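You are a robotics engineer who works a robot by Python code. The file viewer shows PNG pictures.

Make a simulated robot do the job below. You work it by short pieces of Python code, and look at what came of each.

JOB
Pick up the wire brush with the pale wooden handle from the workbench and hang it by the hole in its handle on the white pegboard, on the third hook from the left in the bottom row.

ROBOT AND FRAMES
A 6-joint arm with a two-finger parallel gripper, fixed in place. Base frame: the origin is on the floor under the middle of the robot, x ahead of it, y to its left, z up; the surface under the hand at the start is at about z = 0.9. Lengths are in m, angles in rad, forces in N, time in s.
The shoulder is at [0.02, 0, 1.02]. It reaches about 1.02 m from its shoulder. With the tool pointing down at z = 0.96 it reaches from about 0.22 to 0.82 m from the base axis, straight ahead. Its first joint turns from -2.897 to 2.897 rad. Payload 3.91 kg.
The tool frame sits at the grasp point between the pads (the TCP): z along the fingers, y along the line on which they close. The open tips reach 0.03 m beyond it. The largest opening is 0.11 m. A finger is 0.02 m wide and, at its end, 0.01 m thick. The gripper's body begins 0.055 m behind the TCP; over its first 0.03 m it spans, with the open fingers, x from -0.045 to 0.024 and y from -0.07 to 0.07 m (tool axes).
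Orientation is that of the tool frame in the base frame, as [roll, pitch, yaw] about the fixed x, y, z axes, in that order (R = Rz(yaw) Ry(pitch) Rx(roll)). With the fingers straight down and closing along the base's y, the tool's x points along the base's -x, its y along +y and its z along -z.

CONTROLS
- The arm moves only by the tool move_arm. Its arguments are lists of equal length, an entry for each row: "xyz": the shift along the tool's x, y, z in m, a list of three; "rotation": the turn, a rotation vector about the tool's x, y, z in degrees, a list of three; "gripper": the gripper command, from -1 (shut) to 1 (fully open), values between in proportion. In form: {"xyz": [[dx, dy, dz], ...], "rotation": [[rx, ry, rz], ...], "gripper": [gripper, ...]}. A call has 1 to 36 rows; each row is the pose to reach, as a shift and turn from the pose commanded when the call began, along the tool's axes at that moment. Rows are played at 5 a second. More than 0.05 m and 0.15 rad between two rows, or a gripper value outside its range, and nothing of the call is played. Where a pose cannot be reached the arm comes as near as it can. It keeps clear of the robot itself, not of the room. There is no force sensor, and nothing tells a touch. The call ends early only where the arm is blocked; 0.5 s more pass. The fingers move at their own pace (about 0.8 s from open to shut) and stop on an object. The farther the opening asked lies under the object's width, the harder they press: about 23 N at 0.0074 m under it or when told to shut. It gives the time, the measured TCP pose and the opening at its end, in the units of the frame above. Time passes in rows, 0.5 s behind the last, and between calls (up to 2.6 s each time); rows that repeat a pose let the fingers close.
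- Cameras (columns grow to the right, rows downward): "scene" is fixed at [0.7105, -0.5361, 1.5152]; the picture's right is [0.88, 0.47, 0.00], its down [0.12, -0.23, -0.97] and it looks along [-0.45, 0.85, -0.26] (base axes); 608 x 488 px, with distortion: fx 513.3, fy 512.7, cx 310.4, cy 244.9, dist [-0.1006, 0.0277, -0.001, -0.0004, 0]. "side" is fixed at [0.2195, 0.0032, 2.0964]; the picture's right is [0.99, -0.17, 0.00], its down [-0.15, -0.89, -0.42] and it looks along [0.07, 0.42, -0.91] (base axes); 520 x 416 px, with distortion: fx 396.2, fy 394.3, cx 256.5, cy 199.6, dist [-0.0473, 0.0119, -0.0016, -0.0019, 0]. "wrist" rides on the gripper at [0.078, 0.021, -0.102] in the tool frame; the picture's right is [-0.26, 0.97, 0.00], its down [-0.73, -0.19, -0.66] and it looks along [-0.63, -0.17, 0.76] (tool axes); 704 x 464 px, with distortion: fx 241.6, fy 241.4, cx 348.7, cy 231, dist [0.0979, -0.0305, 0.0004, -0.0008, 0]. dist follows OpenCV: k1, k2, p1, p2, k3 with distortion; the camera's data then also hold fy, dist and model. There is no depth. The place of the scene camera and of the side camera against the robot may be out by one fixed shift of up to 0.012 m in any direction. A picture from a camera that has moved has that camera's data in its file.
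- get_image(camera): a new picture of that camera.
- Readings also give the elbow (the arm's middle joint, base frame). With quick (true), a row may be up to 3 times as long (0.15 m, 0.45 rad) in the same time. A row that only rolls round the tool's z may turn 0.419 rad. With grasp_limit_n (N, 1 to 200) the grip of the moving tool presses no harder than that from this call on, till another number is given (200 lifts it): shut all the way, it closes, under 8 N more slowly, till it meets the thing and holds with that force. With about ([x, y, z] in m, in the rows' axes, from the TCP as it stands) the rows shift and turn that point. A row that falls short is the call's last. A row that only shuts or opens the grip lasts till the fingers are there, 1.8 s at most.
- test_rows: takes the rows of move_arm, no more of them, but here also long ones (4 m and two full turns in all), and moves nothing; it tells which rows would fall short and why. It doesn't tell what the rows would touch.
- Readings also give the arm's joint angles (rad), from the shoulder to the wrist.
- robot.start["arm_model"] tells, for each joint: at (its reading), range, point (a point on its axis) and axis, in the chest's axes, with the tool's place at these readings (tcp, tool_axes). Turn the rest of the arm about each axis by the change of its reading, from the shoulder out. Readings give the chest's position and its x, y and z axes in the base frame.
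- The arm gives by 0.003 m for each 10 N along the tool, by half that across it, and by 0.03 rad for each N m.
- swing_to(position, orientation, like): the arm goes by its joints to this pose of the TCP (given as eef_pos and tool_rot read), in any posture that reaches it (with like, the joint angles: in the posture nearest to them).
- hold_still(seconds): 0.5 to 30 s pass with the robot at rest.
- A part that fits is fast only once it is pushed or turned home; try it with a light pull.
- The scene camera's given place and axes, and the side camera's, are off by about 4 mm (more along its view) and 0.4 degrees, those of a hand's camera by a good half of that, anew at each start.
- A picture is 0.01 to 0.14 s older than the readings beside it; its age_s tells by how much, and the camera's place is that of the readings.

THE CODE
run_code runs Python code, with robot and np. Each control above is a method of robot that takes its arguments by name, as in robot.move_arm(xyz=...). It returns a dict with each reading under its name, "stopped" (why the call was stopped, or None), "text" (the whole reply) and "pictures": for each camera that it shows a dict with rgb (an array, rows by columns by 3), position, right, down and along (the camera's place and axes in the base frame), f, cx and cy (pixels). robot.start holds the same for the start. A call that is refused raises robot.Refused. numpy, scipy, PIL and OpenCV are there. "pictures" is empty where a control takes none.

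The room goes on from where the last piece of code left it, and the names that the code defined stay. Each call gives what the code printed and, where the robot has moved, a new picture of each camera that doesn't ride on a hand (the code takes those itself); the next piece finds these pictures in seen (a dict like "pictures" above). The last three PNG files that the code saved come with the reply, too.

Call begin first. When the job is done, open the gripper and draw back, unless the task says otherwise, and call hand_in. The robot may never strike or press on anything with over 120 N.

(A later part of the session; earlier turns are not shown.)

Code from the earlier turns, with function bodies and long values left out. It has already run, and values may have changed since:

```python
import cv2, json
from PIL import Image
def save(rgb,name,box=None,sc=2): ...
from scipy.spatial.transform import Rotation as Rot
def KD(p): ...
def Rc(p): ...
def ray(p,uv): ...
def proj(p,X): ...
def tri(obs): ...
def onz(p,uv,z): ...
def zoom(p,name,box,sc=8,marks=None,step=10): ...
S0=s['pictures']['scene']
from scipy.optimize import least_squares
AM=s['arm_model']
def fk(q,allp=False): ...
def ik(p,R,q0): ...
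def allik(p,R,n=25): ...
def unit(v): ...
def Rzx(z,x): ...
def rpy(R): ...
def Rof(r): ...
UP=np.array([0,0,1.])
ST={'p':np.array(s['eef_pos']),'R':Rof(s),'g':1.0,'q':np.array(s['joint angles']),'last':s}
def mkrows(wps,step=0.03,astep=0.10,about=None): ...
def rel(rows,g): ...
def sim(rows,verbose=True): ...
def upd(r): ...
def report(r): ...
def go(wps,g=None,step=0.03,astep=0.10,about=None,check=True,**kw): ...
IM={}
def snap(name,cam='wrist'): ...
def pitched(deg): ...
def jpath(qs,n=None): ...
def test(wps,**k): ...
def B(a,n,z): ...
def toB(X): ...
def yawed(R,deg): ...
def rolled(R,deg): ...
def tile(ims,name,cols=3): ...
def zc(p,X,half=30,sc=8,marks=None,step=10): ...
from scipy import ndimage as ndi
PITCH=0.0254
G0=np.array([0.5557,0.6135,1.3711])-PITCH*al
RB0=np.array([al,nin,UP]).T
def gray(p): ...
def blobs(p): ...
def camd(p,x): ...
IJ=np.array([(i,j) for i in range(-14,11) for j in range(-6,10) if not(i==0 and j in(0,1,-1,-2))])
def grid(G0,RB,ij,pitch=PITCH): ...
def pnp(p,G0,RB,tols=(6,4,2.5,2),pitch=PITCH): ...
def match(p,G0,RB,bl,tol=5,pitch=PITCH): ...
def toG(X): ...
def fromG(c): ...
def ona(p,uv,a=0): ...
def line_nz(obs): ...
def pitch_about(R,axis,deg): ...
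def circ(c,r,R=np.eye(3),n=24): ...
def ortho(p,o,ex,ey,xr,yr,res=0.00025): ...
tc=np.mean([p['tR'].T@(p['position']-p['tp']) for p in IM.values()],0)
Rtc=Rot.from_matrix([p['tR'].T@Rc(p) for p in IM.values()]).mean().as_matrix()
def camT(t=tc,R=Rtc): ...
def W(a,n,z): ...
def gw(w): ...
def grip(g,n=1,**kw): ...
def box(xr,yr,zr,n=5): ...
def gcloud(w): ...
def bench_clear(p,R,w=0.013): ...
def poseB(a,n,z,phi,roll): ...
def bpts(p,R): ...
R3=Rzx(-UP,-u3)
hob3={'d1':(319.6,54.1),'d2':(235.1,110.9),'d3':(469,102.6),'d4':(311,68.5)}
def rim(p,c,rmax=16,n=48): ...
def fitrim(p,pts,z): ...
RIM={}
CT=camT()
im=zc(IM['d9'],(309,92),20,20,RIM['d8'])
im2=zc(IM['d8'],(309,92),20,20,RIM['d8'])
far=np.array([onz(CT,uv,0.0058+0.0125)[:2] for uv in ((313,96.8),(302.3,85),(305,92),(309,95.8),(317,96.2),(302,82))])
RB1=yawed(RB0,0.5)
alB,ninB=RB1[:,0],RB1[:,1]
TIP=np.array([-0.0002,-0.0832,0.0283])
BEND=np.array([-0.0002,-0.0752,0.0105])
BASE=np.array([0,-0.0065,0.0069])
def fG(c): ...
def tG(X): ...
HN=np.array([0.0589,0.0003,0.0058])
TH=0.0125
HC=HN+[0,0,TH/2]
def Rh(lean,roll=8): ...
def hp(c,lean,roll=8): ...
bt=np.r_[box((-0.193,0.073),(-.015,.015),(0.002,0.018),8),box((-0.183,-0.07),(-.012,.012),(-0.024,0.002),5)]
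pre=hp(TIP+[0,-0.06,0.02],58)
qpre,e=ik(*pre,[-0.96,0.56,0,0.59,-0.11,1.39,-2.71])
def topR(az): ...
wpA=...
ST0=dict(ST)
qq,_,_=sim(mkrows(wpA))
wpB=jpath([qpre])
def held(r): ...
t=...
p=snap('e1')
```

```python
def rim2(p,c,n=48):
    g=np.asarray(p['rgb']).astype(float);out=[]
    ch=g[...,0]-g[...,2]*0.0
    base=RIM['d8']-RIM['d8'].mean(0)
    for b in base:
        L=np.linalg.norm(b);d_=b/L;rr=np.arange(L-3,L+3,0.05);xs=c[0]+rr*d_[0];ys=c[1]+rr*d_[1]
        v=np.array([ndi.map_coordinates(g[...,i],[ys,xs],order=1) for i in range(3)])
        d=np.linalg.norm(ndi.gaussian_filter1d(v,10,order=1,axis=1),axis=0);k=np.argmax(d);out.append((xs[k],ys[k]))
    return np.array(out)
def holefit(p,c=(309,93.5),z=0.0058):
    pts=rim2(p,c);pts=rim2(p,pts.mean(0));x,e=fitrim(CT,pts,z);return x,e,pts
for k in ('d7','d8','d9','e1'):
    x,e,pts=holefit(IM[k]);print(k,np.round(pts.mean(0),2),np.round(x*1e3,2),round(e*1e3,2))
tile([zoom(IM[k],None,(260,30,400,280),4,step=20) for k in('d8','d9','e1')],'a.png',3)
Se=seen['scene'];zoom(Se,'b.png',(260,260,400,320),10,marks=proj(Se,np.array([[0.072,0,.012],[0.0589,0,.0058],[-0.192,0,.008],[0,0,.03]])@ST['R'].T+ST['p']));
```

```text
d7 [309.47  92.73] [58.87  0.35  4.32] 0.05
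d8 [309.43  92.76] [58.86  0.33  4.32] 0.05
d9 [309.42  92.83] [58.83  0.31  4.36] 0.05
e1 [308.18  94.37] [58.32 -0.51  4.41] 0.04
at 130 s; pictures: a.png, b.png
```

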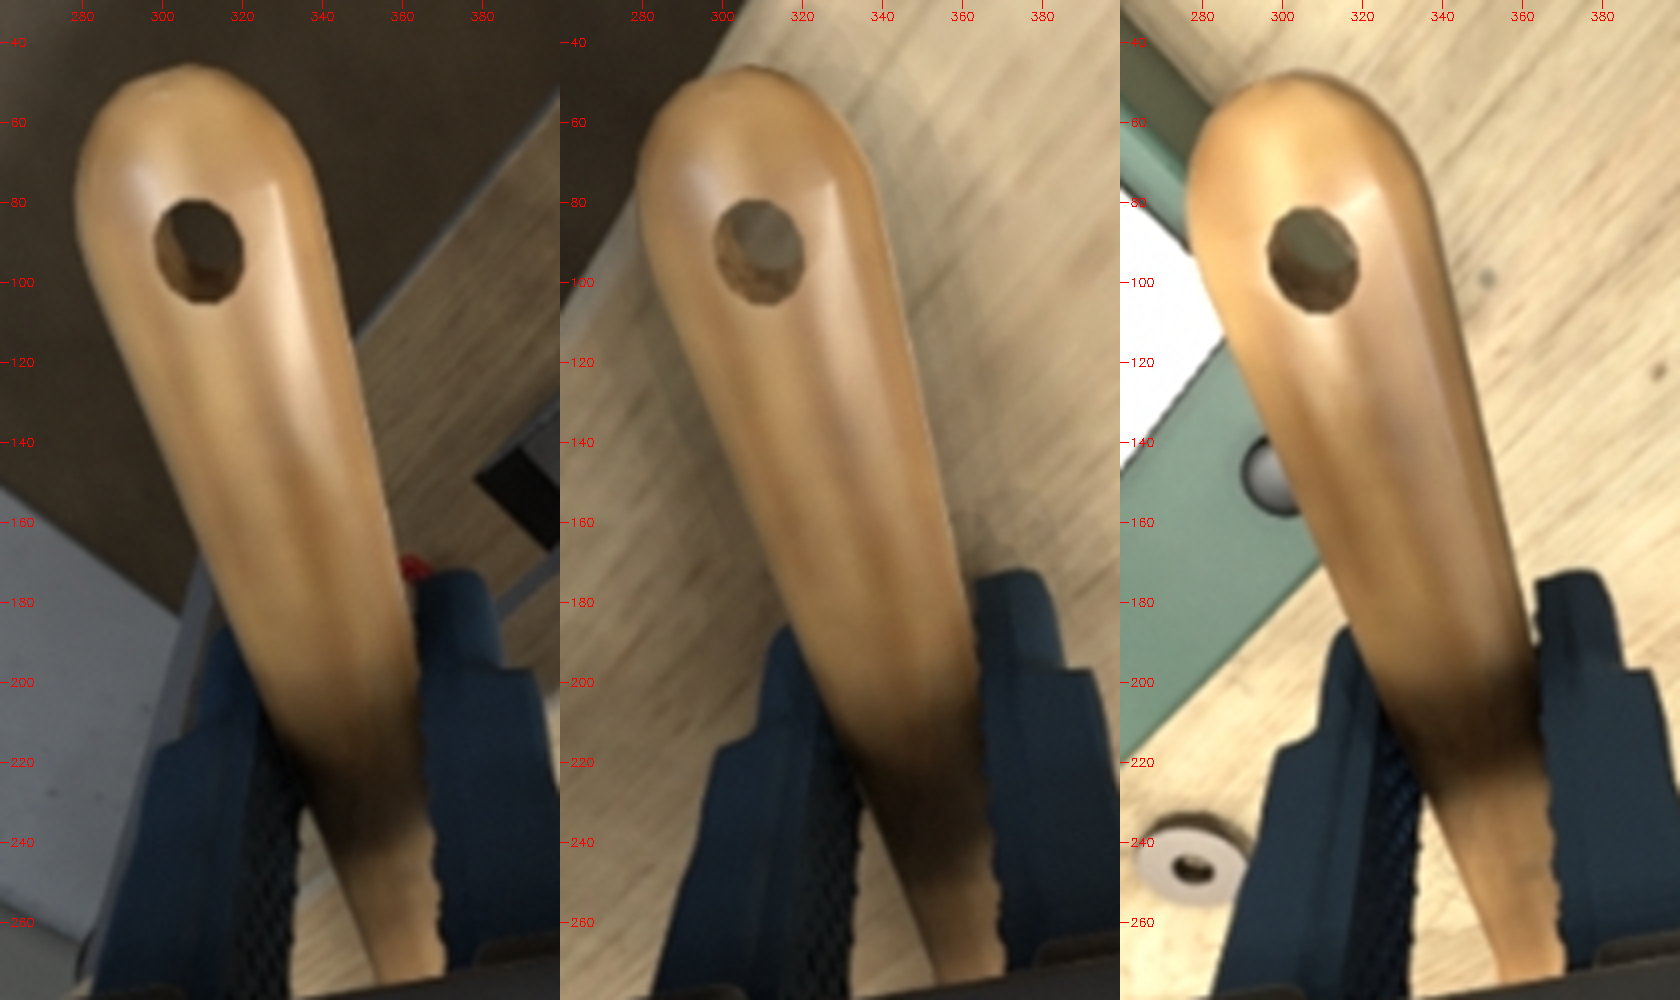

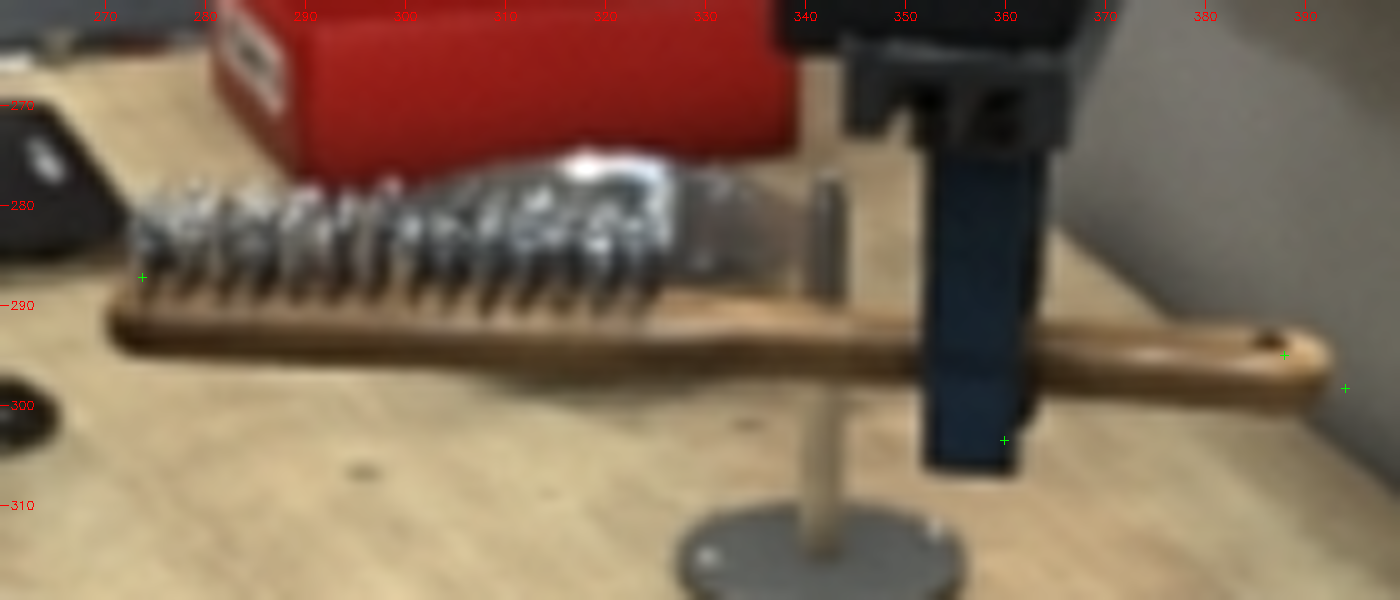

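```python
wpB=jpath([qpre])
t=test(wpB)
if 'every' in t:
    r=go(wpB,step=0.016,astep=0.05)
    p=snap('e2');save(p['rgb'],'a.png',sc=2)
    x,e,pts=holefit(p);print(np.round(pts.mean(0),2),np.round(x*1e3,2),round(e*1e3,2))
    q,xx,ij,uv,e=pnp(p,G0,RB1);print(len(ij),e,np.round(xx[:3]@RB1*1e3,1),np.round(np.degrees(xx[3:]@RB1),2),proj(q,fG(TIP)))
```

```text
Traceback (most recent call last):
  File "code45", line 2, in <module>
    wpB=jpath([qpre])
  File "code5", line 8, in jpath
    L=[fk(qa+(qb-qa)*k/N) for k in range(N+1)]
       ~~^^^^^^^^^^^^^^^^
  File "code3", line 8, in fk
    P.append(R@pts[i]+t+CH)
             ~^~~~~~~
ValueError: matmul: Input operand 1 has a mismatch in its core dimension 0, with gufunc signature (n?,k),(k,m?)->(n?,m?) (size 2 is different from 3)
at 130 s; pictures: none, as the robot has not moved
```

```python
pts=np.array(AM['point']);at=np.array(AM['at']);axs=np.array(AM['axis']);rng=np.array(AM['range'])
wpB=jpath([qpre])
t=test(wpB)
if 'every' in t:
    r=go(wpB,step=0.016,astep=0.05)
    p=snap('e2');save(p['rgb'],'a.png',sc=2)
    x,e,pp=holefit(p);print(np.round(pp.mean(0),2),np.round(x*1e3,2),round(e*1e3,2))
    q,xx,ij,uv,e=pnp(p,G0,RB1);print(len(ij),e,np.round(xx[:3]@RB1*1e3,1),np.round(np.degrees(xx[3:]@RB1),2),proj(q,fG(TIP)))
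```

```text
sim: n 10 max dq 0.06 err 0.0000 q [-0.96  0.42  0.    0.67 -0.09  1.5  -2.84]
every row is in reach
t 134.9 pos [0.39, 0.4969, 1.3988] err mm [-0.9 -0.3  0.1] rot err deg [ 0.22 -0.24  0.14] w 0.0203 q [-0.962, 0.415, 0.0, 0.682, -0.094, 1.489, -2.845] stopped None
[308.04  94.5 ] [58.29 -0.59  4.44] 0.1
23 0.32693929419314743 [ 1.8  1.8 -0.1] [-0.18  0.33  0.26] [279.9517 -34.1934]
at 135 s; pictures: scene, side, a.png
```

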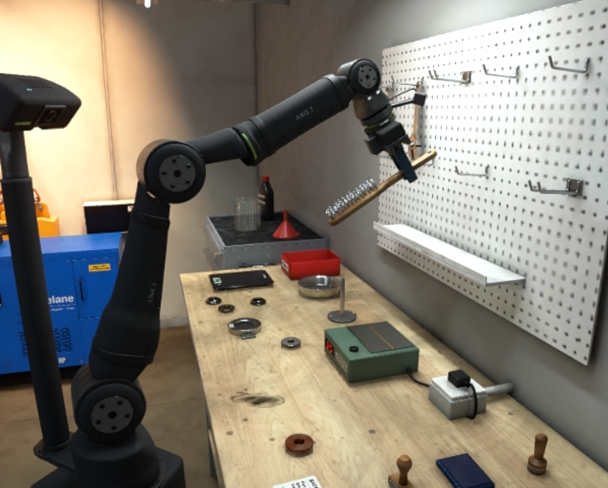

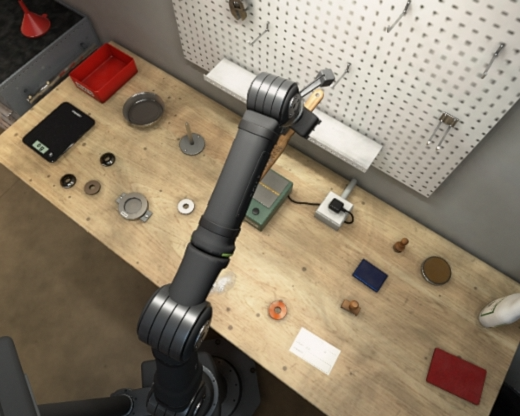

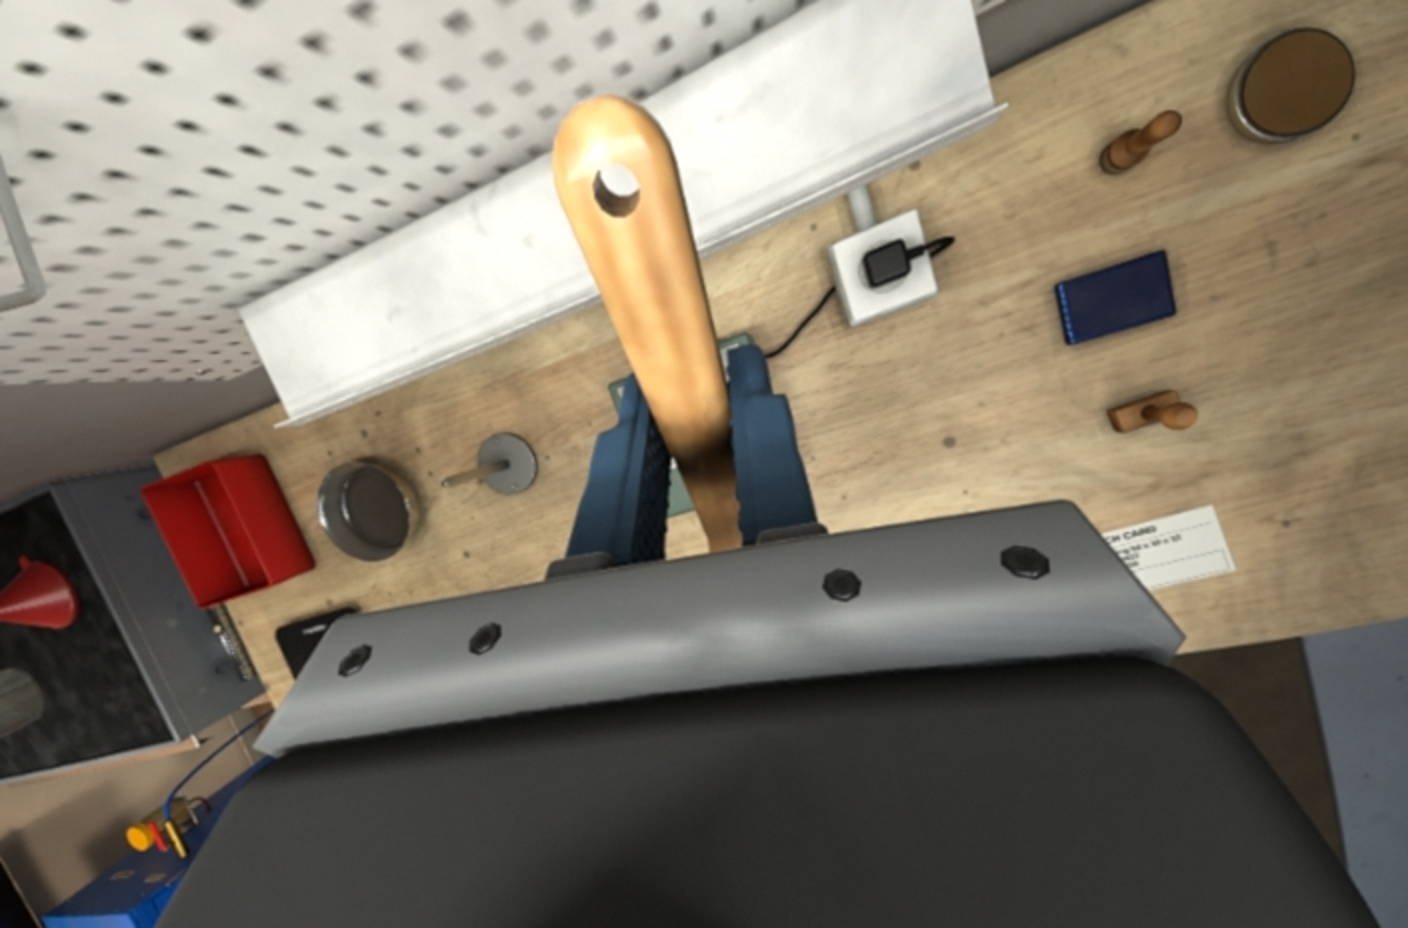

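```python
RH=0.0043;RW=0.00225
def wire(rb=0.003,n=400):
    T,Bn,Ba=TIP[1:],BEND[1:],BASE[1:]
    d1=unit(T-Bn);d2=unit(Ba-Bn);ang=np.pi-np.arccos(d1@d2);L=rb*np.tan(ang/2)
    A_=Bn+d1*L;C_=Bn+d2*L
    t=np.linspace(0,1,30)[:,None]
    P=np.r_[T+(A_-T)*np.linspace(0,1,120)[:,None],(1-t)**2*A_+2*t*(1-t)*Bn+t**2*C_,C_+(Ba-C_)*np.linspace(0,1,400)[:,None]]
    return P,np.r_[0,np.cumsum(np.linalg.norm(np.diff(P,axis=0),axis=1))]
WP,WS=wire()
def clear2(c,th,TH_=0.0125):
    ax=np.array([np.cos(np.radians(th)),-np.sin(np.radians(th))]);up=np.array([-ax[1],ax[0]])
    d=WP-c;z=np.abs(d@ax)-TH_/2;x=RH-np.abs(d@up);m=np.abs(d@ax)<0.02
    dist=np.where(z>0,np.where(x>0,np.hypot(z,x),z),x)
    return dist[m].min()-RW
from scipy.optimize import minimize
PATH=[]
for s_ in np.r_[np.arange(0,0.03,0.001),np.arange(0.03,0.04,0.002)]:
    w_=np.array([np.interp(s_,WS,WP[:,0]),np.interp(s_,WS,WP[:,1])]);best=None
    for th in np.arange(12,61.1,1):
        up=np.array([np.sin(np.radians(th)),np.cos(np.radians(th))])
        for o in np.arange(-0.0006,0.0024,0.0001):
            c=w_+o*up;v=clear2(c,th)
            if best is None or v>best[0]+1e-9: best=(v,c,th)
    PATH.append((s_,*best[1],best[2],best[0]))
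PATH=np.array(PATH);print(np.round(PATH*[1e3,1e3,1e3,1,1e3],2))
DEL=2.4
HC=np.array([0.059,-0.0001,0.0097])
def hp(c,lean,roll=8):
    R=Rh(lean,roll)@Rot.from_rotvec([0,-np.radians(DEL),0]).as_matrix();return fG(c)-R@HC,R
def axv(th): return np.array([0,np.cos(np.radians(th)),-np.sin(np.radians(th))])
TH0=58
c1=TIP-axv(TH0)*(TH/2+0.010)+[-0.025,0,0]
wp=[hp(c1+[0,-0.01,0.005],TH0),hp(c1,TH0)]
t=test(wp)
if 'every' in t:
    r=go(wp,step=0.01);p=snap('e3');save(p['rgb'],'a.png',sc=2)
    zoom(p,'b.png',(260,30,400,130),10,marks=proj(p,np.array([fG(TIP),fG(BEND)])))
```

```text
[[  0.   -83.46  28.15  61.     1.75]
 [  1.   -82.96  27.29  61.     1.71]
 [  2.   -82.56  26.38  61.     1.68]
 [  3.   -82.06  25.52  61.     1.61]
 [  4.   -81.65  24.6   61.     1.61]
 [  5.   -81.24  23.69  61.     1.53]
 [  6.   -80.74  22.83  61.     1.51]
 [  7.   -80.33  21.92  61.     1.51]
 [  8.   -79.92  21.    61.     1.51]
 [  9.   -79.51  20.09  61.     1.51]
 [ 10.   -79.1   19.18  61.     1.51]
 [ 11.   -78.69  18.27  61.     1.51]
 [ 12.   -78.19  17.4   61.     1.46]
 [ 13.   -77.7   16.55  57.     1.09]
 [ 14.   -77.22  15.71  53.     0.82]
 [ 15.   -76.67  14.95  49.     0.54]
 [ 16.   -75.99  14.33  46.     0.37]
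 [ 17.   -75.43  13.69  42.     0.26]
 [ 18.   -74.8   13.13  39.     0.2 ]
 [ 19.   -74.08  12.64  36.     0.14]
 [ 20.   -73.39  12.12  32.     0.16]
 [ 21.   -72.64  11.72  29.     0.21]
 [ 22.   -71.88  11.34  26.     0.28]
 [ 23.   -71.11  10.95  22.     0.44]
 [ 24.   -70.22  10.72  18.     0.65]
 [ 25.   -69.3   10.49  14.     0.87]
 [ 26.   -68.35  10.24  12.     1.12]
 [ 27.   -67.37  10.09  12.     1.02]
 [ 28.   -66.38  10.04  12.     1.02]
 [ 29.   -65.38   9.99  12.     1.02]
 [ 30.   -64.38   9.93  12.     1.02]
 [ 32.   -62.38   9.83  12.     1.02]
 [ 34.   -60.38   9.72  12.     1.02]
 [ 36.   -58.39   9.62  12.     1.02]
 [ 38.   -56.39   9.51  12.     1.02]
 [ 40.   -54.39   9.41  12.     1.02]]
sim: n 3 max dq 0.16 err 0.0000 q [-0.98  0.64  0.    0.35 -0.09  1.65 -2.84]
every row is in reach
t 136.6 pos [0.4088, 0.5508, 1.3935] err mm [-1.3 -0.2  0.7] rot err deg [ 0.24 -0.34 -0.18] w 0.0203 q [-0.986, 0.63, 0.0, 0.361, -0.096, 1.635, -2.833] stopped None
at 137 s; pictures: scene, side, a.png, b.png
```

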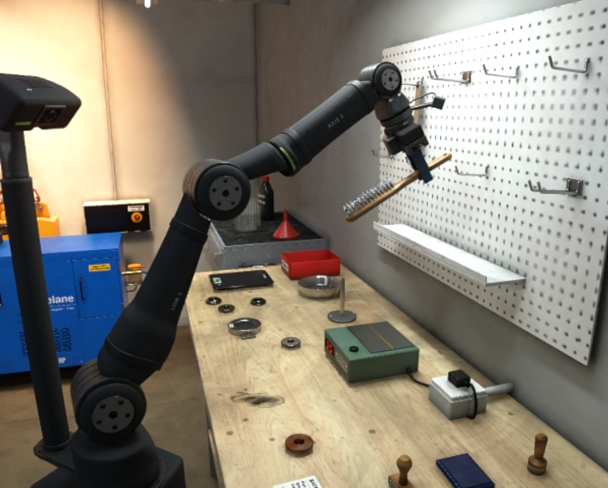

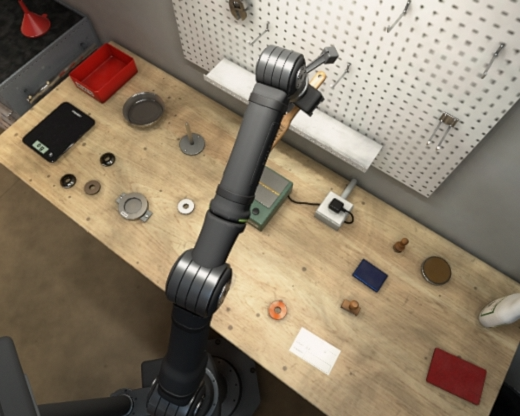

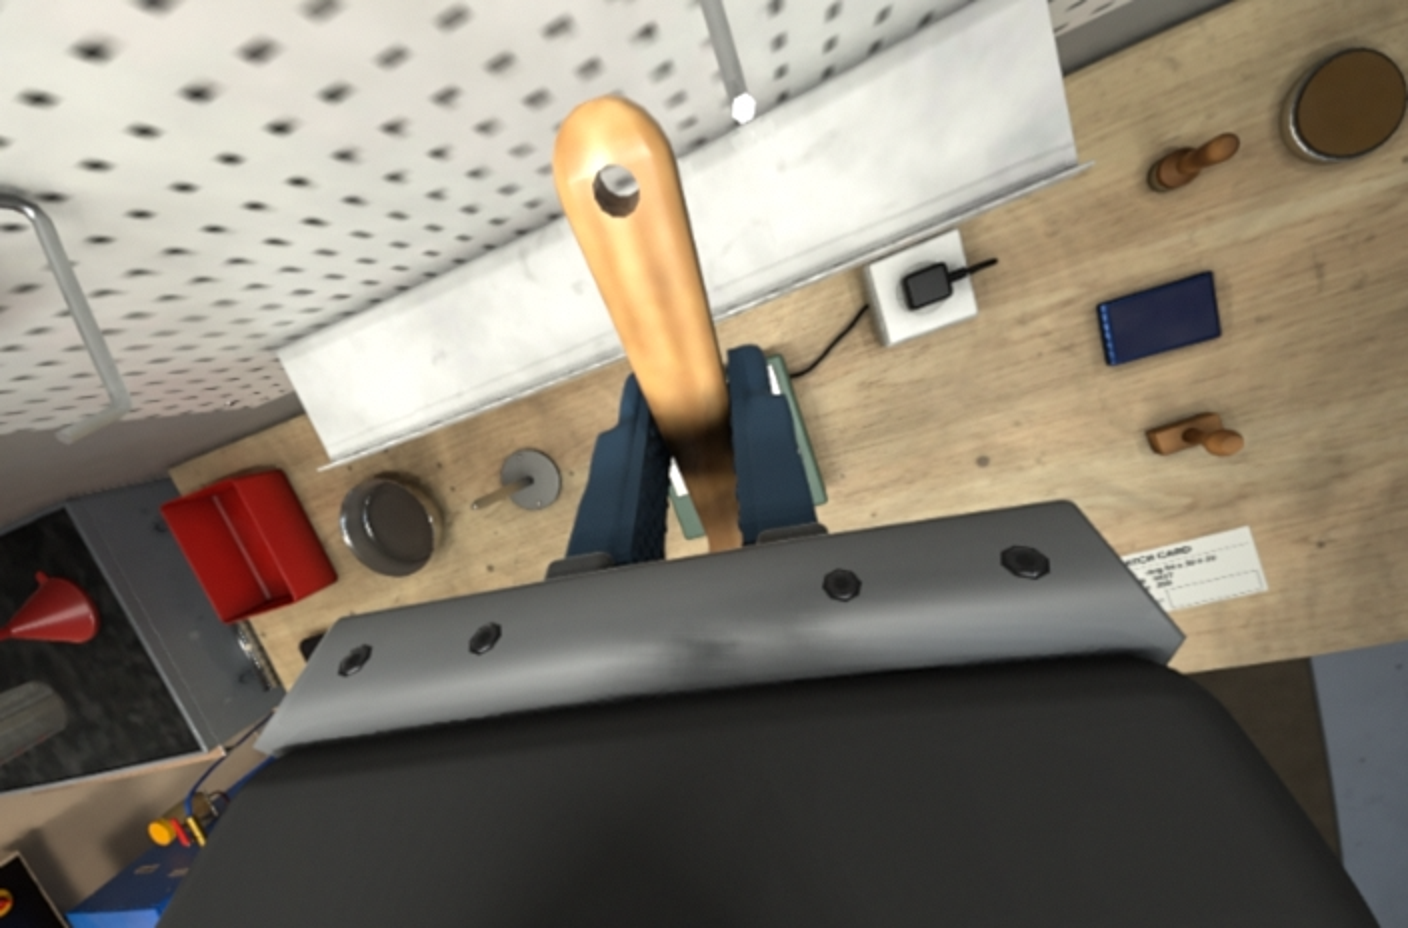

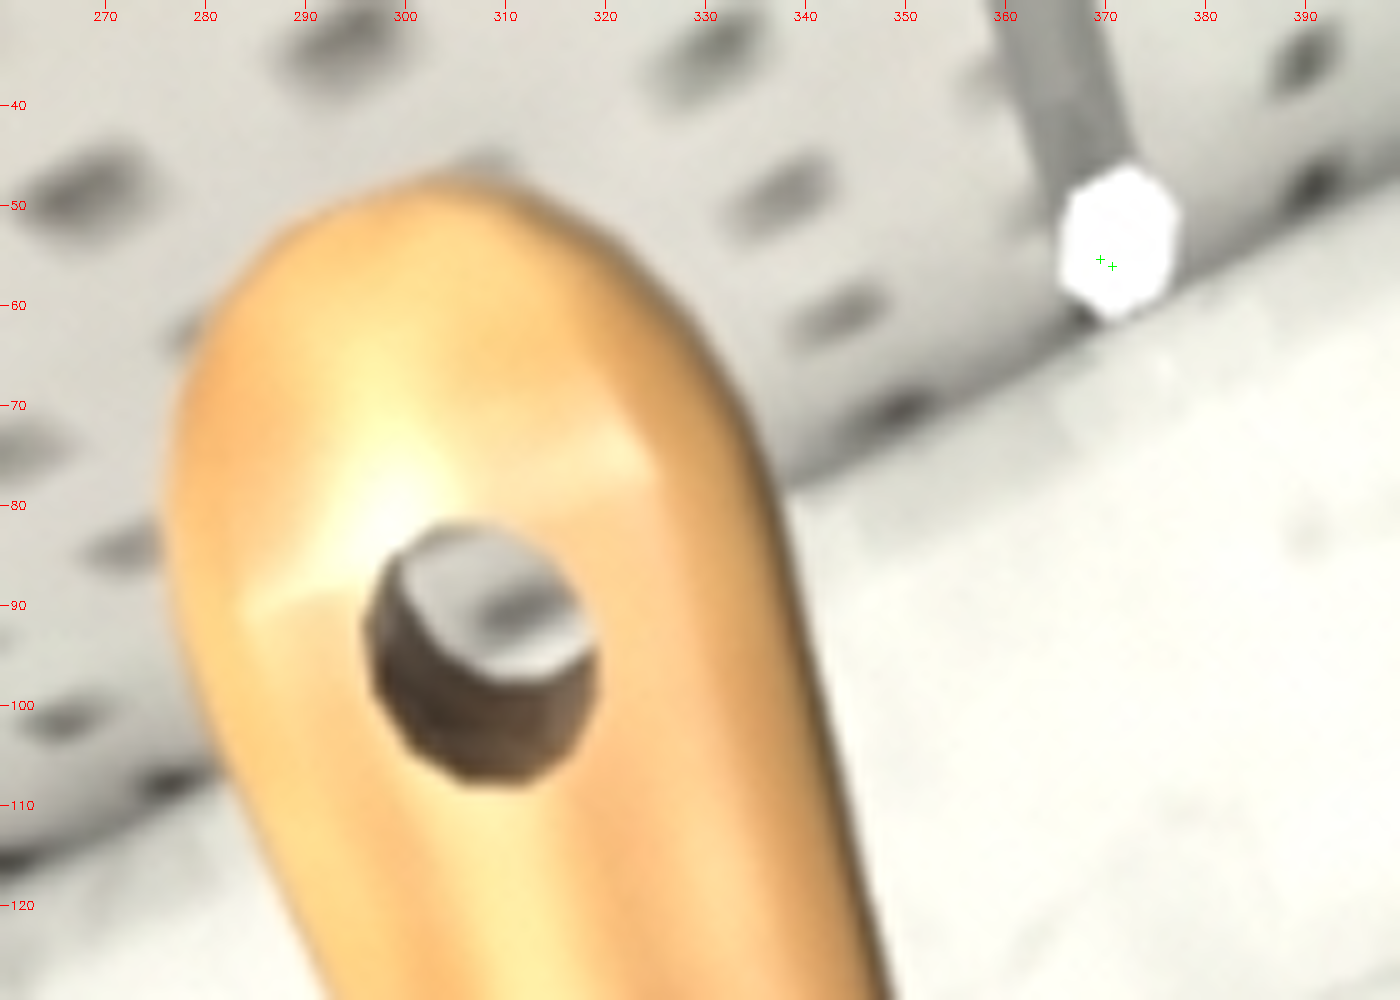

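```python
def match(p,G0,RB,bl,tol=5,pitch=PITCH):
    P=grid(G0,RB,IJ,pitch);Xc=(P-p['position'])@Rc(p)
    dd=(G0-p['position'])@RB[:,1]
    ok=(Xc[:,2]>0.03)&(np.hypot(Xc[:,0],Xc[:,1])/np.maximum(Xc[:,2],1e-3)<1.7)&(np.linalg.norm(Xc,axis=1)<max(dd*1.9,0.36))
    uv=proj(p,P[ok]);ij=IJ[ok]
    D=np.linalg.norm(uv[:,None]-bl[None,:,:2],axis=2);k=D.argmin(1);g=D.min(1)<tol
    return ij[g],bl[k[g],:2]
def est(p,tip=None,verbose=True,tols=(4.5,3,2,1.5)):
    bl=blobs(p);x=np.zeros(6)
    for tol in tols:
        ij,uv=match(camd(p,x),G0,RB1,bl,tol)
        def f(x):
            q=camd(p,x);e=[(proj(q,grid(G0,RB1,ij))-uv).ravel()/0.5,x[:3]/0.002,x[3:]/0.006]
            if tip is not None: e.append((proj(q,fG(TIP))-tip)/0.3)
            return np.concatenate(e)
        r=least_squares(f,x,loss='soft_l1',f_scale=1.5,x_scale=0.001);x=r.x
    q=camd(p,x);C=np.linalg.inv(r.jac.T@r.jac)
    Rt_=Rc(q)@Rtc.T;pt=q['position']-Rt_@tc     # tool pose as the camera sees it
    if verbose: print('n',len(ij),'rms',round(float(np.sqrt(np.mean((proj(q,grid(G0,RB1,ij))-uv)**2))),2),'corr',np.round(x[:3]@RB1*1e3,1),np.round(np.degrees(x[3:]@RB1),2),'tip px',np.round(proj(q,fG(TIP)),1))
    return q,pt,Rt_
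def where(pt,Rt_):
    c=tG(pt+Rt_@HC);ax=(Rt_@np.array([np.sin(np.radians(DEL)),0,np.cos(np.radians(DEL))]))@RB1
    cc=tG(ST['p']+ST['R']@HC)
    print('hole at',np.round(c*1e3,2),'lean %.1f side %.1f'%(np.degrees(np.arctan2(-ax[2],ax[1])),np.degrees(np.arcsin(ax[0]))),' seen-cmd',np.round((c-cc)*1e3,2))
    return c,c-cc
p=IM['e3']
x,e,pp=holefit(p);print(np.round(pp.mean(0),2),np.round(x*1e3,2),round(e*1e3,2))
for z in (0.003,0.0035,0.004): print(z,np.round(fitrim(CT,pp,z)[0]*1e3,2))
farpx=((300,88),(301.8,92),(304.5,95),(308,97),(312,97.5),(316,96.3))
for t_ in (0.0115,0.0125,0.0135):
    far=np.array([onz(CT,uv,0.0035+t_)[:2] for uv in farpx])
    print('far centre',t_,least_squares(lambda x:np.linalg.norm(far-x,axis=1)-0.0043,[0.059,0]).x*1e3)
q,pt,Rt_=est(p);where(pt,Rt_)
q,pt,Rt_=est(p,np.array([371.4,53.6]));c,OFF=where(pt,Rt_)
```

```text
[307.95  94.61] [58.24 -0.66  4.42] 0.09
0.003 [58.72 -0.1   4.3 ]
0.0035 [58.63 -0.2   4.32]
0.004 [58.55 -0.3   4.34]
far centre 0.0115 [59.7036 -0.2735]
far centre 0.0125 [59.5237 -0.4816]
far centre 0.0135 [59.3439 -0.6897]
n 49 rms 0.4 corr [ 0.5  0.6 -2.2] [-0.12  0.33  0.11] tip px [370.9  54.1]
hole at [-26.67 -90.53  42.76] lean 57.8 side -0.2  seen-cmd [-1.47  1.28  0.68]
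n 49 rms 0.41 corr [ 0.2  0.5 -2.2] [-0.1   0.28  0.06] tip px [371.3  53.7]
hole at [-26.89 -90.61  42.77] lean 57.7 side -0.1  seen-cmd [-1.69  1.2   0.69]
at 137 s; pictures: none, as the robot has not moved
```

```python
DEL=3.5;HC=np.array([0.0591,-0.00025,0.0095])
c,OFF=where(pt,Rt_)
def hpo(c,lean,roll=8): return hp(np.array(c)-OFF,lean,roll)
def wiremarks(q):
    W3=np.c_[np.full(len(WP),TIP[0]),WP]
    sel=[0,60,119,135,149,200,280,400]
    return proj(q,np.array([fG(w_) for w_ in W3[sel]]))
def look(name,tip=None,half=45,scene=True):
    p=snap(name);q,pt,Rt_=est(p,tip);c,off=where(pt,Rt_)
    x,e,pp=holefit(p,z=0.0034);print('rim',np.round(pp.mean(0),2),np.round(x*1e3,2),round(e*1e3,2))
    ims=[zc(p,(308,88),40,10,None),zc(p,(308,88),40,10,wiremarks(q))]
    tile(ims,'a.png',2)
    if scene:
        ps=snap(name+'s','scene');zoom(ps,'b.png',(425,140,500,195),14)
    return c,off
TH0=58
c2=TIP-axv(TH0)*(TH/2+0.010)
c3=TIP-axv(TH0)*(TH/2+0.004)
r=go([hpo(c2,TH0),hpo(c3,TH0)],step=0.005)
c,off=look('f1');print('target',c3*1e3)
```

```text
hole at [-27.02 -90.61  43.01] lean 56.7 side 0.0  seen-cmd [-1.69  1.2   0.69]
t 138.5 pos [0.4302, 0.533, 1.3893] err mm [ 0.  -0.2  1.5] rot err deg [-0.04 -0.13 -0.17] w 0.0203 q [-0.935, 0.627, 0.0, 0.372, -0.066, 1.649, -2.873] stopped None
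n 52 rms 0.38 corr [ 0.1  1.2 -0.7] [-0.01  0.19  0.05] tip px [309.5  83. ]
hole at [  0.48 -88.82  36.76] lean 58.1 side -0.1  seen-cmd [-1.01  1.01  0.46]
rim [308.   94.6] [58.65 -0.16  4.35] 0.1
target [ -0.2    -88.6317  36.9925]
at 139 s; pictures: scene, side, a.png, b.png
```

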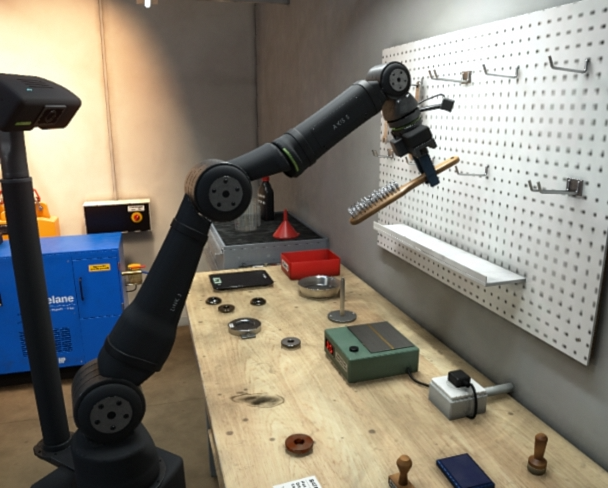

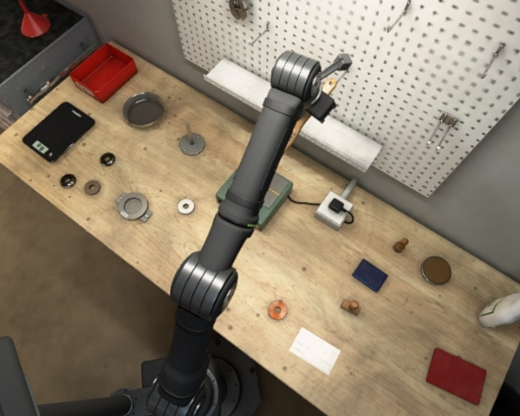

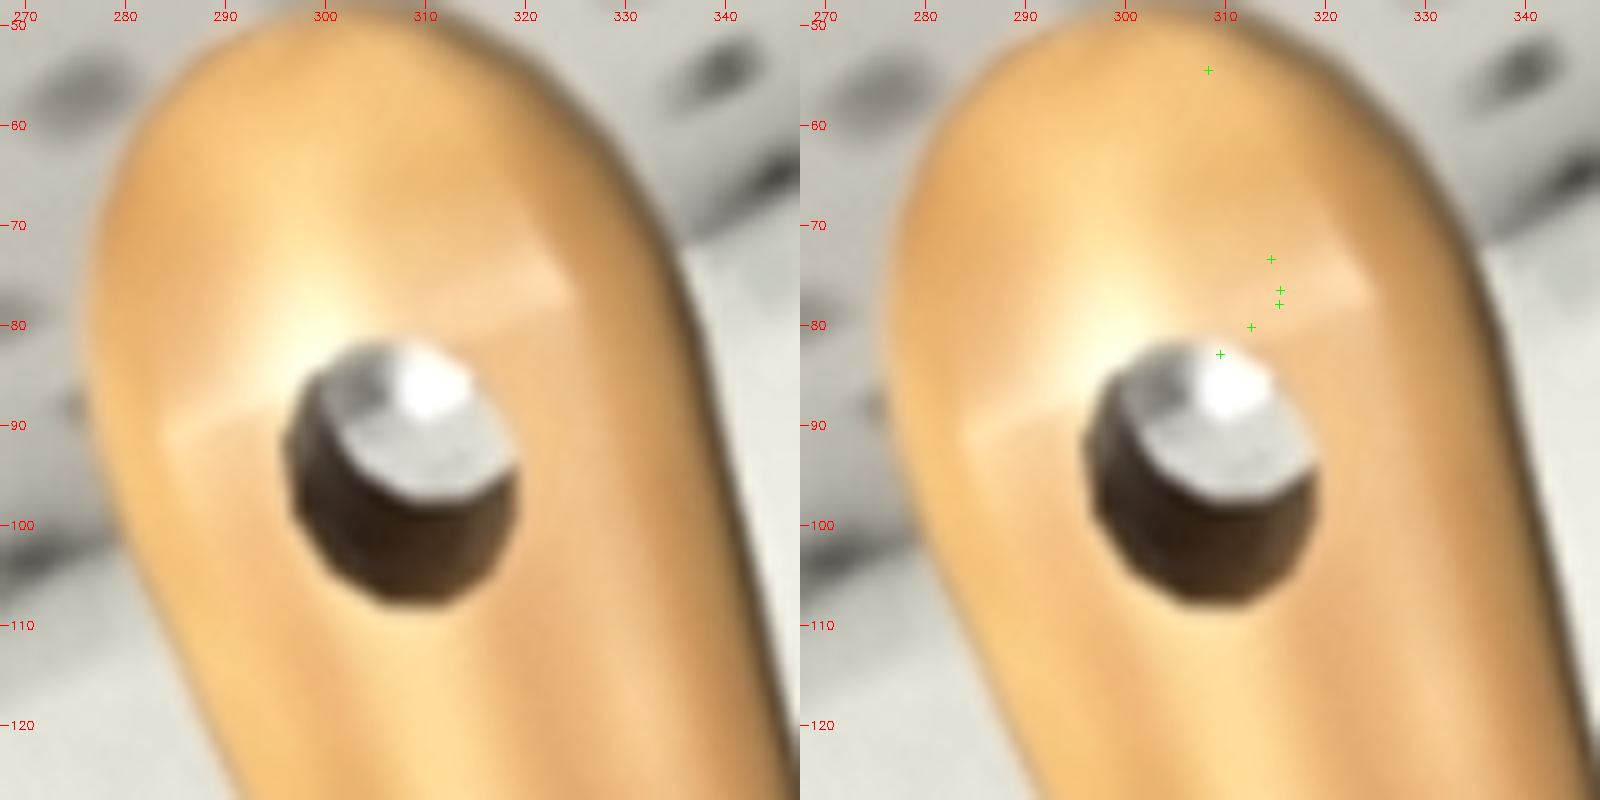

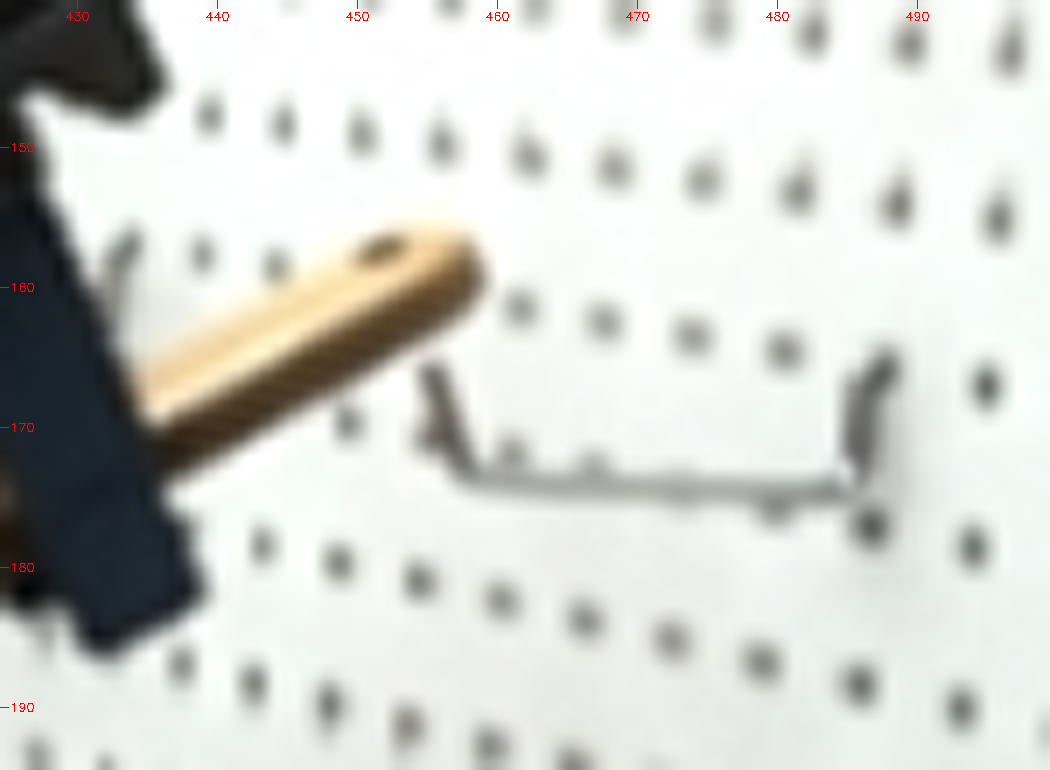

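```python
def scenefit(p,x0=None):
    g=gray(p);bg=cv2.medianBlur(g.astype(np.uint8),11).astype(float);d=1-g/np.maximum(bg,1)
    IJs=np.array([(i,j) for i in range(-8,12) for j in range(-6,7)])
    P=grid(G0,RB1,IJs)
    sh=np.array([455.3,165.8])-proj(p,fG(TIP))
    uv0=proj(p,P)+sh;obs=[];keep=[]
    for k,(u,v) in enumerate(uv0):
        if not(445<u<600): continue
        ui,vi=int(round(u)),int(round(v));w=np.clip(d[vi-3:vi+4,ui-2:ui+3]-0.04,0,None)
        if w.sum()<0.3 or bg[vi,ui]<150: continue
        yy,xx=np.mgrid[vi-3:vi+4,ui-2:ui+3];obs.append(((w*xx).sum()/w.sum(),(w*yy).sum()/w.sum()));keep.append(k)
    obs=np.array(obs);P=P[keep]
    r=least_squares(lambda x:np.r_[(proj(camd(p,x),P)-obs).ravel()/0.3,x[:3]/0.008,x[3:]/0.008],np.zeros(6),loss='soft_l1',x_scale=0.001)
    print(len(obs),np.median(np.abs(proj(camd(p,r.x),P)-obs)),r.x);return camd(p,r.x)
SC=scenefit(S0)
print(proj(SC,np.array([fG(TIP),fG(BEND),fG(BASE)])))
def onA(q,uv,a=0.0):
    o,d=ray(q,uv);o=tG(o);d=d@RB1;return o+d*(a-o[0])/d[0]
print('tip by scene',onA(SC,(455.3,165.7))*1e3,'near rim by scene',onA(SC,(451.7,157.3),0.0005)*1e3)
q,pt,Rt_=est(IM['f1'],np.array([310,82.8]));c,off=where(pt,Rt_)
HN=np.array([0.05865,-0.00016,0.0034])
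print('near rim by wrist',tG(pt+Rt_@HN)*1e3)
ps=IM['f1s']
zoom(ps,'a.png',(440,148,470,180),28,marks=proj(SC,np.array([fG(TIP),fG(BEND),pt+Rt_@HN,pt+Rt_@HC])),step=5);
```

```text
235 0.11032398254829445 [ 0.0005 -0.0013 -0.003   0.0021  0.0041 -0.0052]
[[455.1634 165.3338]
 [457.8546 173.5377]
 [484.5727 174.2175]]
tip by scene [  0.     -82.935   27.5328] near rim by scene [  0.5    -93.4137  45.6425]
n 52 rms 0.38 corr [-0.1  1.2 -0.6] [-0.02  0.15  0.02] tip px [309.9  82.8]
hole at [  0.3  -88.83  36.85] lean 58.1 side -0.0  seen-cmd [-1.19  1.    0.55]
near rim by wrist [  0.3846 -92.139   41.9945]
at 139 s; pictures: a.png
```

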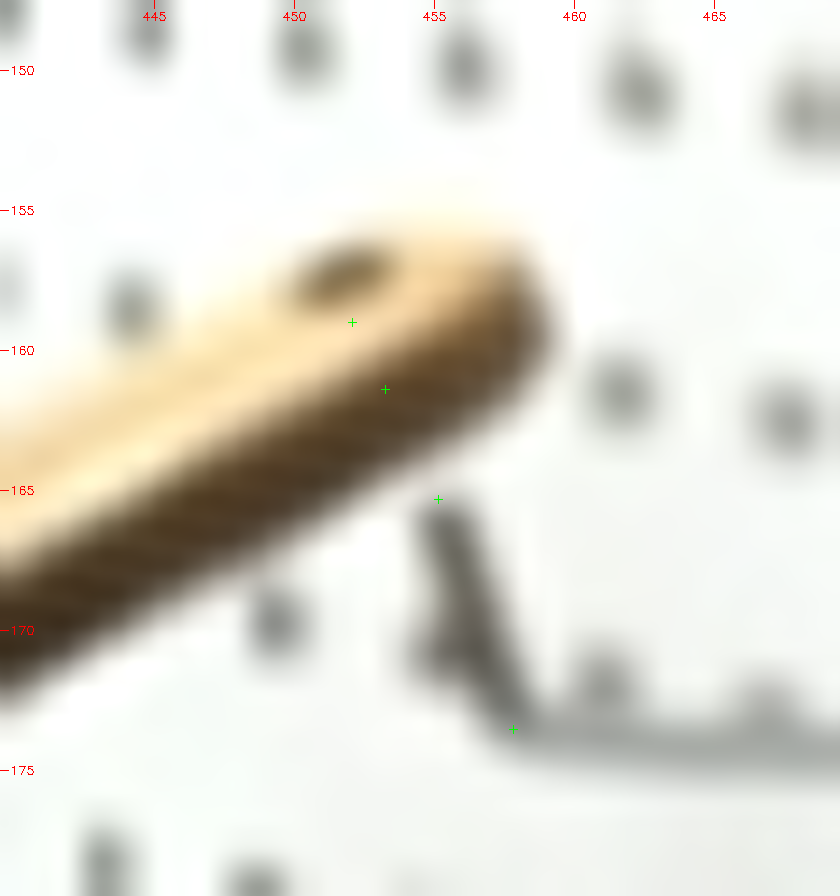

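```python
x,e,pp=holefit(IM['f1'],z=0.0)
cpx=proj(CT,[x[0],x[1],0.0]);print(cpx)
Xn,e=tri([(q,cpx),(SC,(451.75,157.3))]);HN=Rt_.T@(Xn-pt);print('near rim tool',HN*1e3,e, 'radius',fitrim(CT,pp,HN[2])[0]*1e3)
RH=fitrim(CT,pp,HN[2])[0][2]
for t_ in (0.0115,0.0125,0.0135):
    far=np.array([onz(CT,uv,HN[2]+t_)[:2] for uv in farpx])
    print('far centre',t_,least_squares(lambda x:np.linalg.norm(far-x,axis=1)-RH,[0.059,0]).x*1e3)
# profile of the brush in the plane of the handle, as the scene camera sees it
qs=dict(SC);qs['rgb']=IM['f1s']['rgb']
im=ortho(qs,pt+Rt_@np.array([0,0.0005,0]),Rt_[:,0],-Rt_[:,2],(-0.21,0.10),(-0.05,0.04),0.0002)
Image.fromarray(im).save('a.png')
```

```text
[307.7431  95.419 ]
near rim tool [59.2307  0.5859 -0.6009] [array([-0. ,  0.4]), array([ 0.1, -0. ])] radius [59.3419  0.6394  4.1809]
far centre 0.0115 [60.3319  0.4897]
far centre 0.0125 [60.1521  0.2817]
far centre 0.0135 [59.9723  0.0736]
at 139 s; pictures: a.png
```

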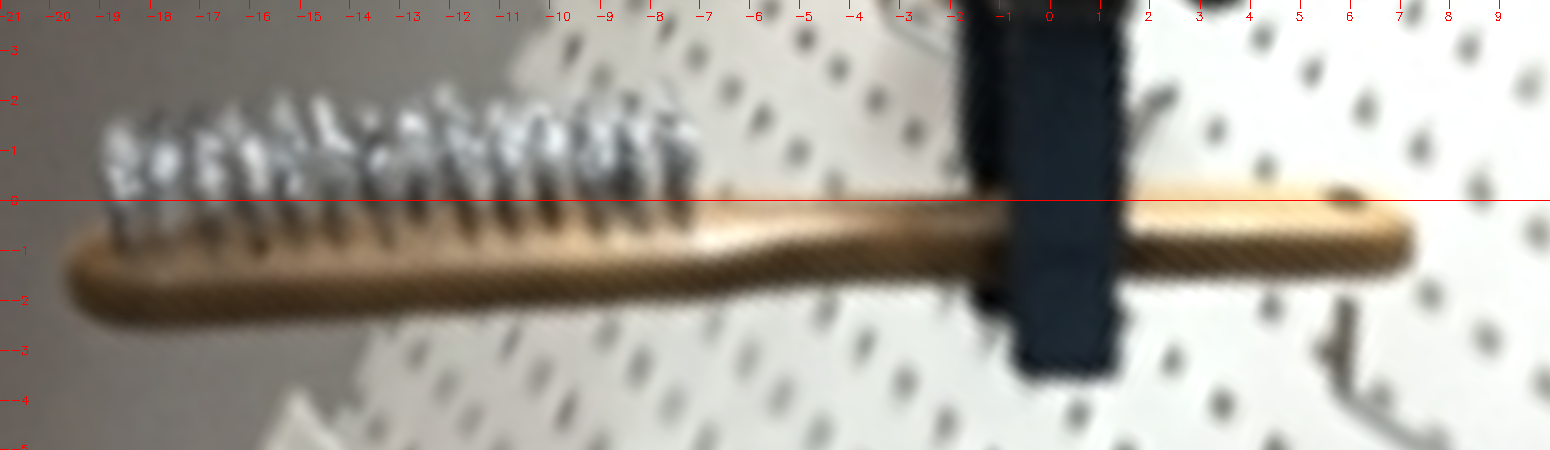

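```python
DEL=3.0;HC=np.array([0.05975,0.0005,0.0055]);TH=0.0122;RH=0.00418
HN=np.array([0.0593,0.0006,-0.0006])
c,OFF=where(pt,Rt_)
PATH=[]
for s_ in np.r_[np.arange(0,0.03,0.001),np.arange(0.03,0.04,0.002)]:
    w_=np.array([np.interp(s_,WS,WP[:,0]),np.interp(s_,WS,WP[:,1])]);best=None
    for th in np.arange(14,59.1,0.5):
        up=np.array([np.sin(np.radians(th)),np.cos(np.radians(th))])
        for o in np.arange(-0.0006,0.0024,0.0001):
            c_=w_+o*up;v=clear2(c_,th,TH)
            if best is None or v>best[0]+1e-9: best=(v,c_,th)
    PATH.append((s_,*best[1],best[2],best[0]))
PATH=np.array(PATH);print(np.round(PATH*[1e3,1e3,1e3,1,1e3],2)[[0,5,10,12,14,16,18,20,22,24,26,28,30,32]])
def onpath(s_):
    n_,z_,th=[np.interp(s_,PATH[:,0],PATH[:,i]) for i in(1,2,3)]
    return np.array([TIP[0],n_,z_]),th
def look(name,tip=None):
    p=snap(name);q,pt,Rt_=est(p,tip);c,off=where(pt,Rt_)
    x,e,pp=holefit(p,z=HN[2]);print('rim',np.round(pp.mean(0),2),np.round(x*1e3,2),round(e*1e3,2))
    ps=snap(name+'s','scene')
    tile([zc(p,(308,88),32,10,None),zc(p,(308,88),32,10,wiremarks(q)),zoom(ps,None,(438,150,474,186),17.77,marks=proj(SC,pt+Rt_@HN),step=5)],'a.png',3)
    return c,off
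TH0=59
r=go([hpo(TIP-axv(TH0)*(TH/2+0.002),TH0)],step=0.002);c,off=look('f2');print('target',(TIP-axv(TH0)*(TH/2+0.002))*1e3)
```

```text
hole at [  1.17 -90.26  40.62] lean 58.6 side -0.1  seen-cmd [-1.18  1.01  0.55]
[[  0.   -83.54  28.09  59.     1.53]
 [  5.   -81.24  23.69  59.     1.24]
 [ 10.   -79.1   19.18  59.     1.18]
 [ 12.   -78.28  17.35  59.     1.18]
 [ 14.   -77.22  15.71  53.5    0.76]
 [ 16.   -76.07  14.26  46.     0.35]
 [ 18.   -74.79  13.12  39.5    0.11]
 [ 20.   -73.4   12.13  31.5    0.07]
 [ 22.   -71.91  11.35  24.5    0.21]
 [ 24.   -70.25  10.63  18.     0.6 ]
 [ 26.   -68.35  10.24  14.     0.79]
 [ 28.   -66.38  10.04  14.     0.69]
 [ 30.   -64.38   9.93  14.     0.69]
 [ 34.   -60.38   9.72  14.     0.69]]
t 139.5 pos [0.4303, 0.5359, 1.3824] err mm [-0.8 -0.1 -0.5] rot err deg [ 0.18  0.06 -0.06] w 0.0203 q [-0.937, 0.635, 0.0, 0.374, -0.065, 1.644, -2.871] stopped None
n 54 rms 0.37 corr [ 0.2  0.9 -1.1] [0.02 0.2  0.01] tip px [310.6  85.9]
hole at [ -0.03 -86.62  34.39] lean 58.9 side -0.3  seen-cmd [-1.02  1.76 -0.3 ]
rim [308.02  94.46] [59.38  0.67  4.19] 0.14
target [ -0.2    -87.3718  35.2431]
at 139 s; pictures: scene, side, a.png
```

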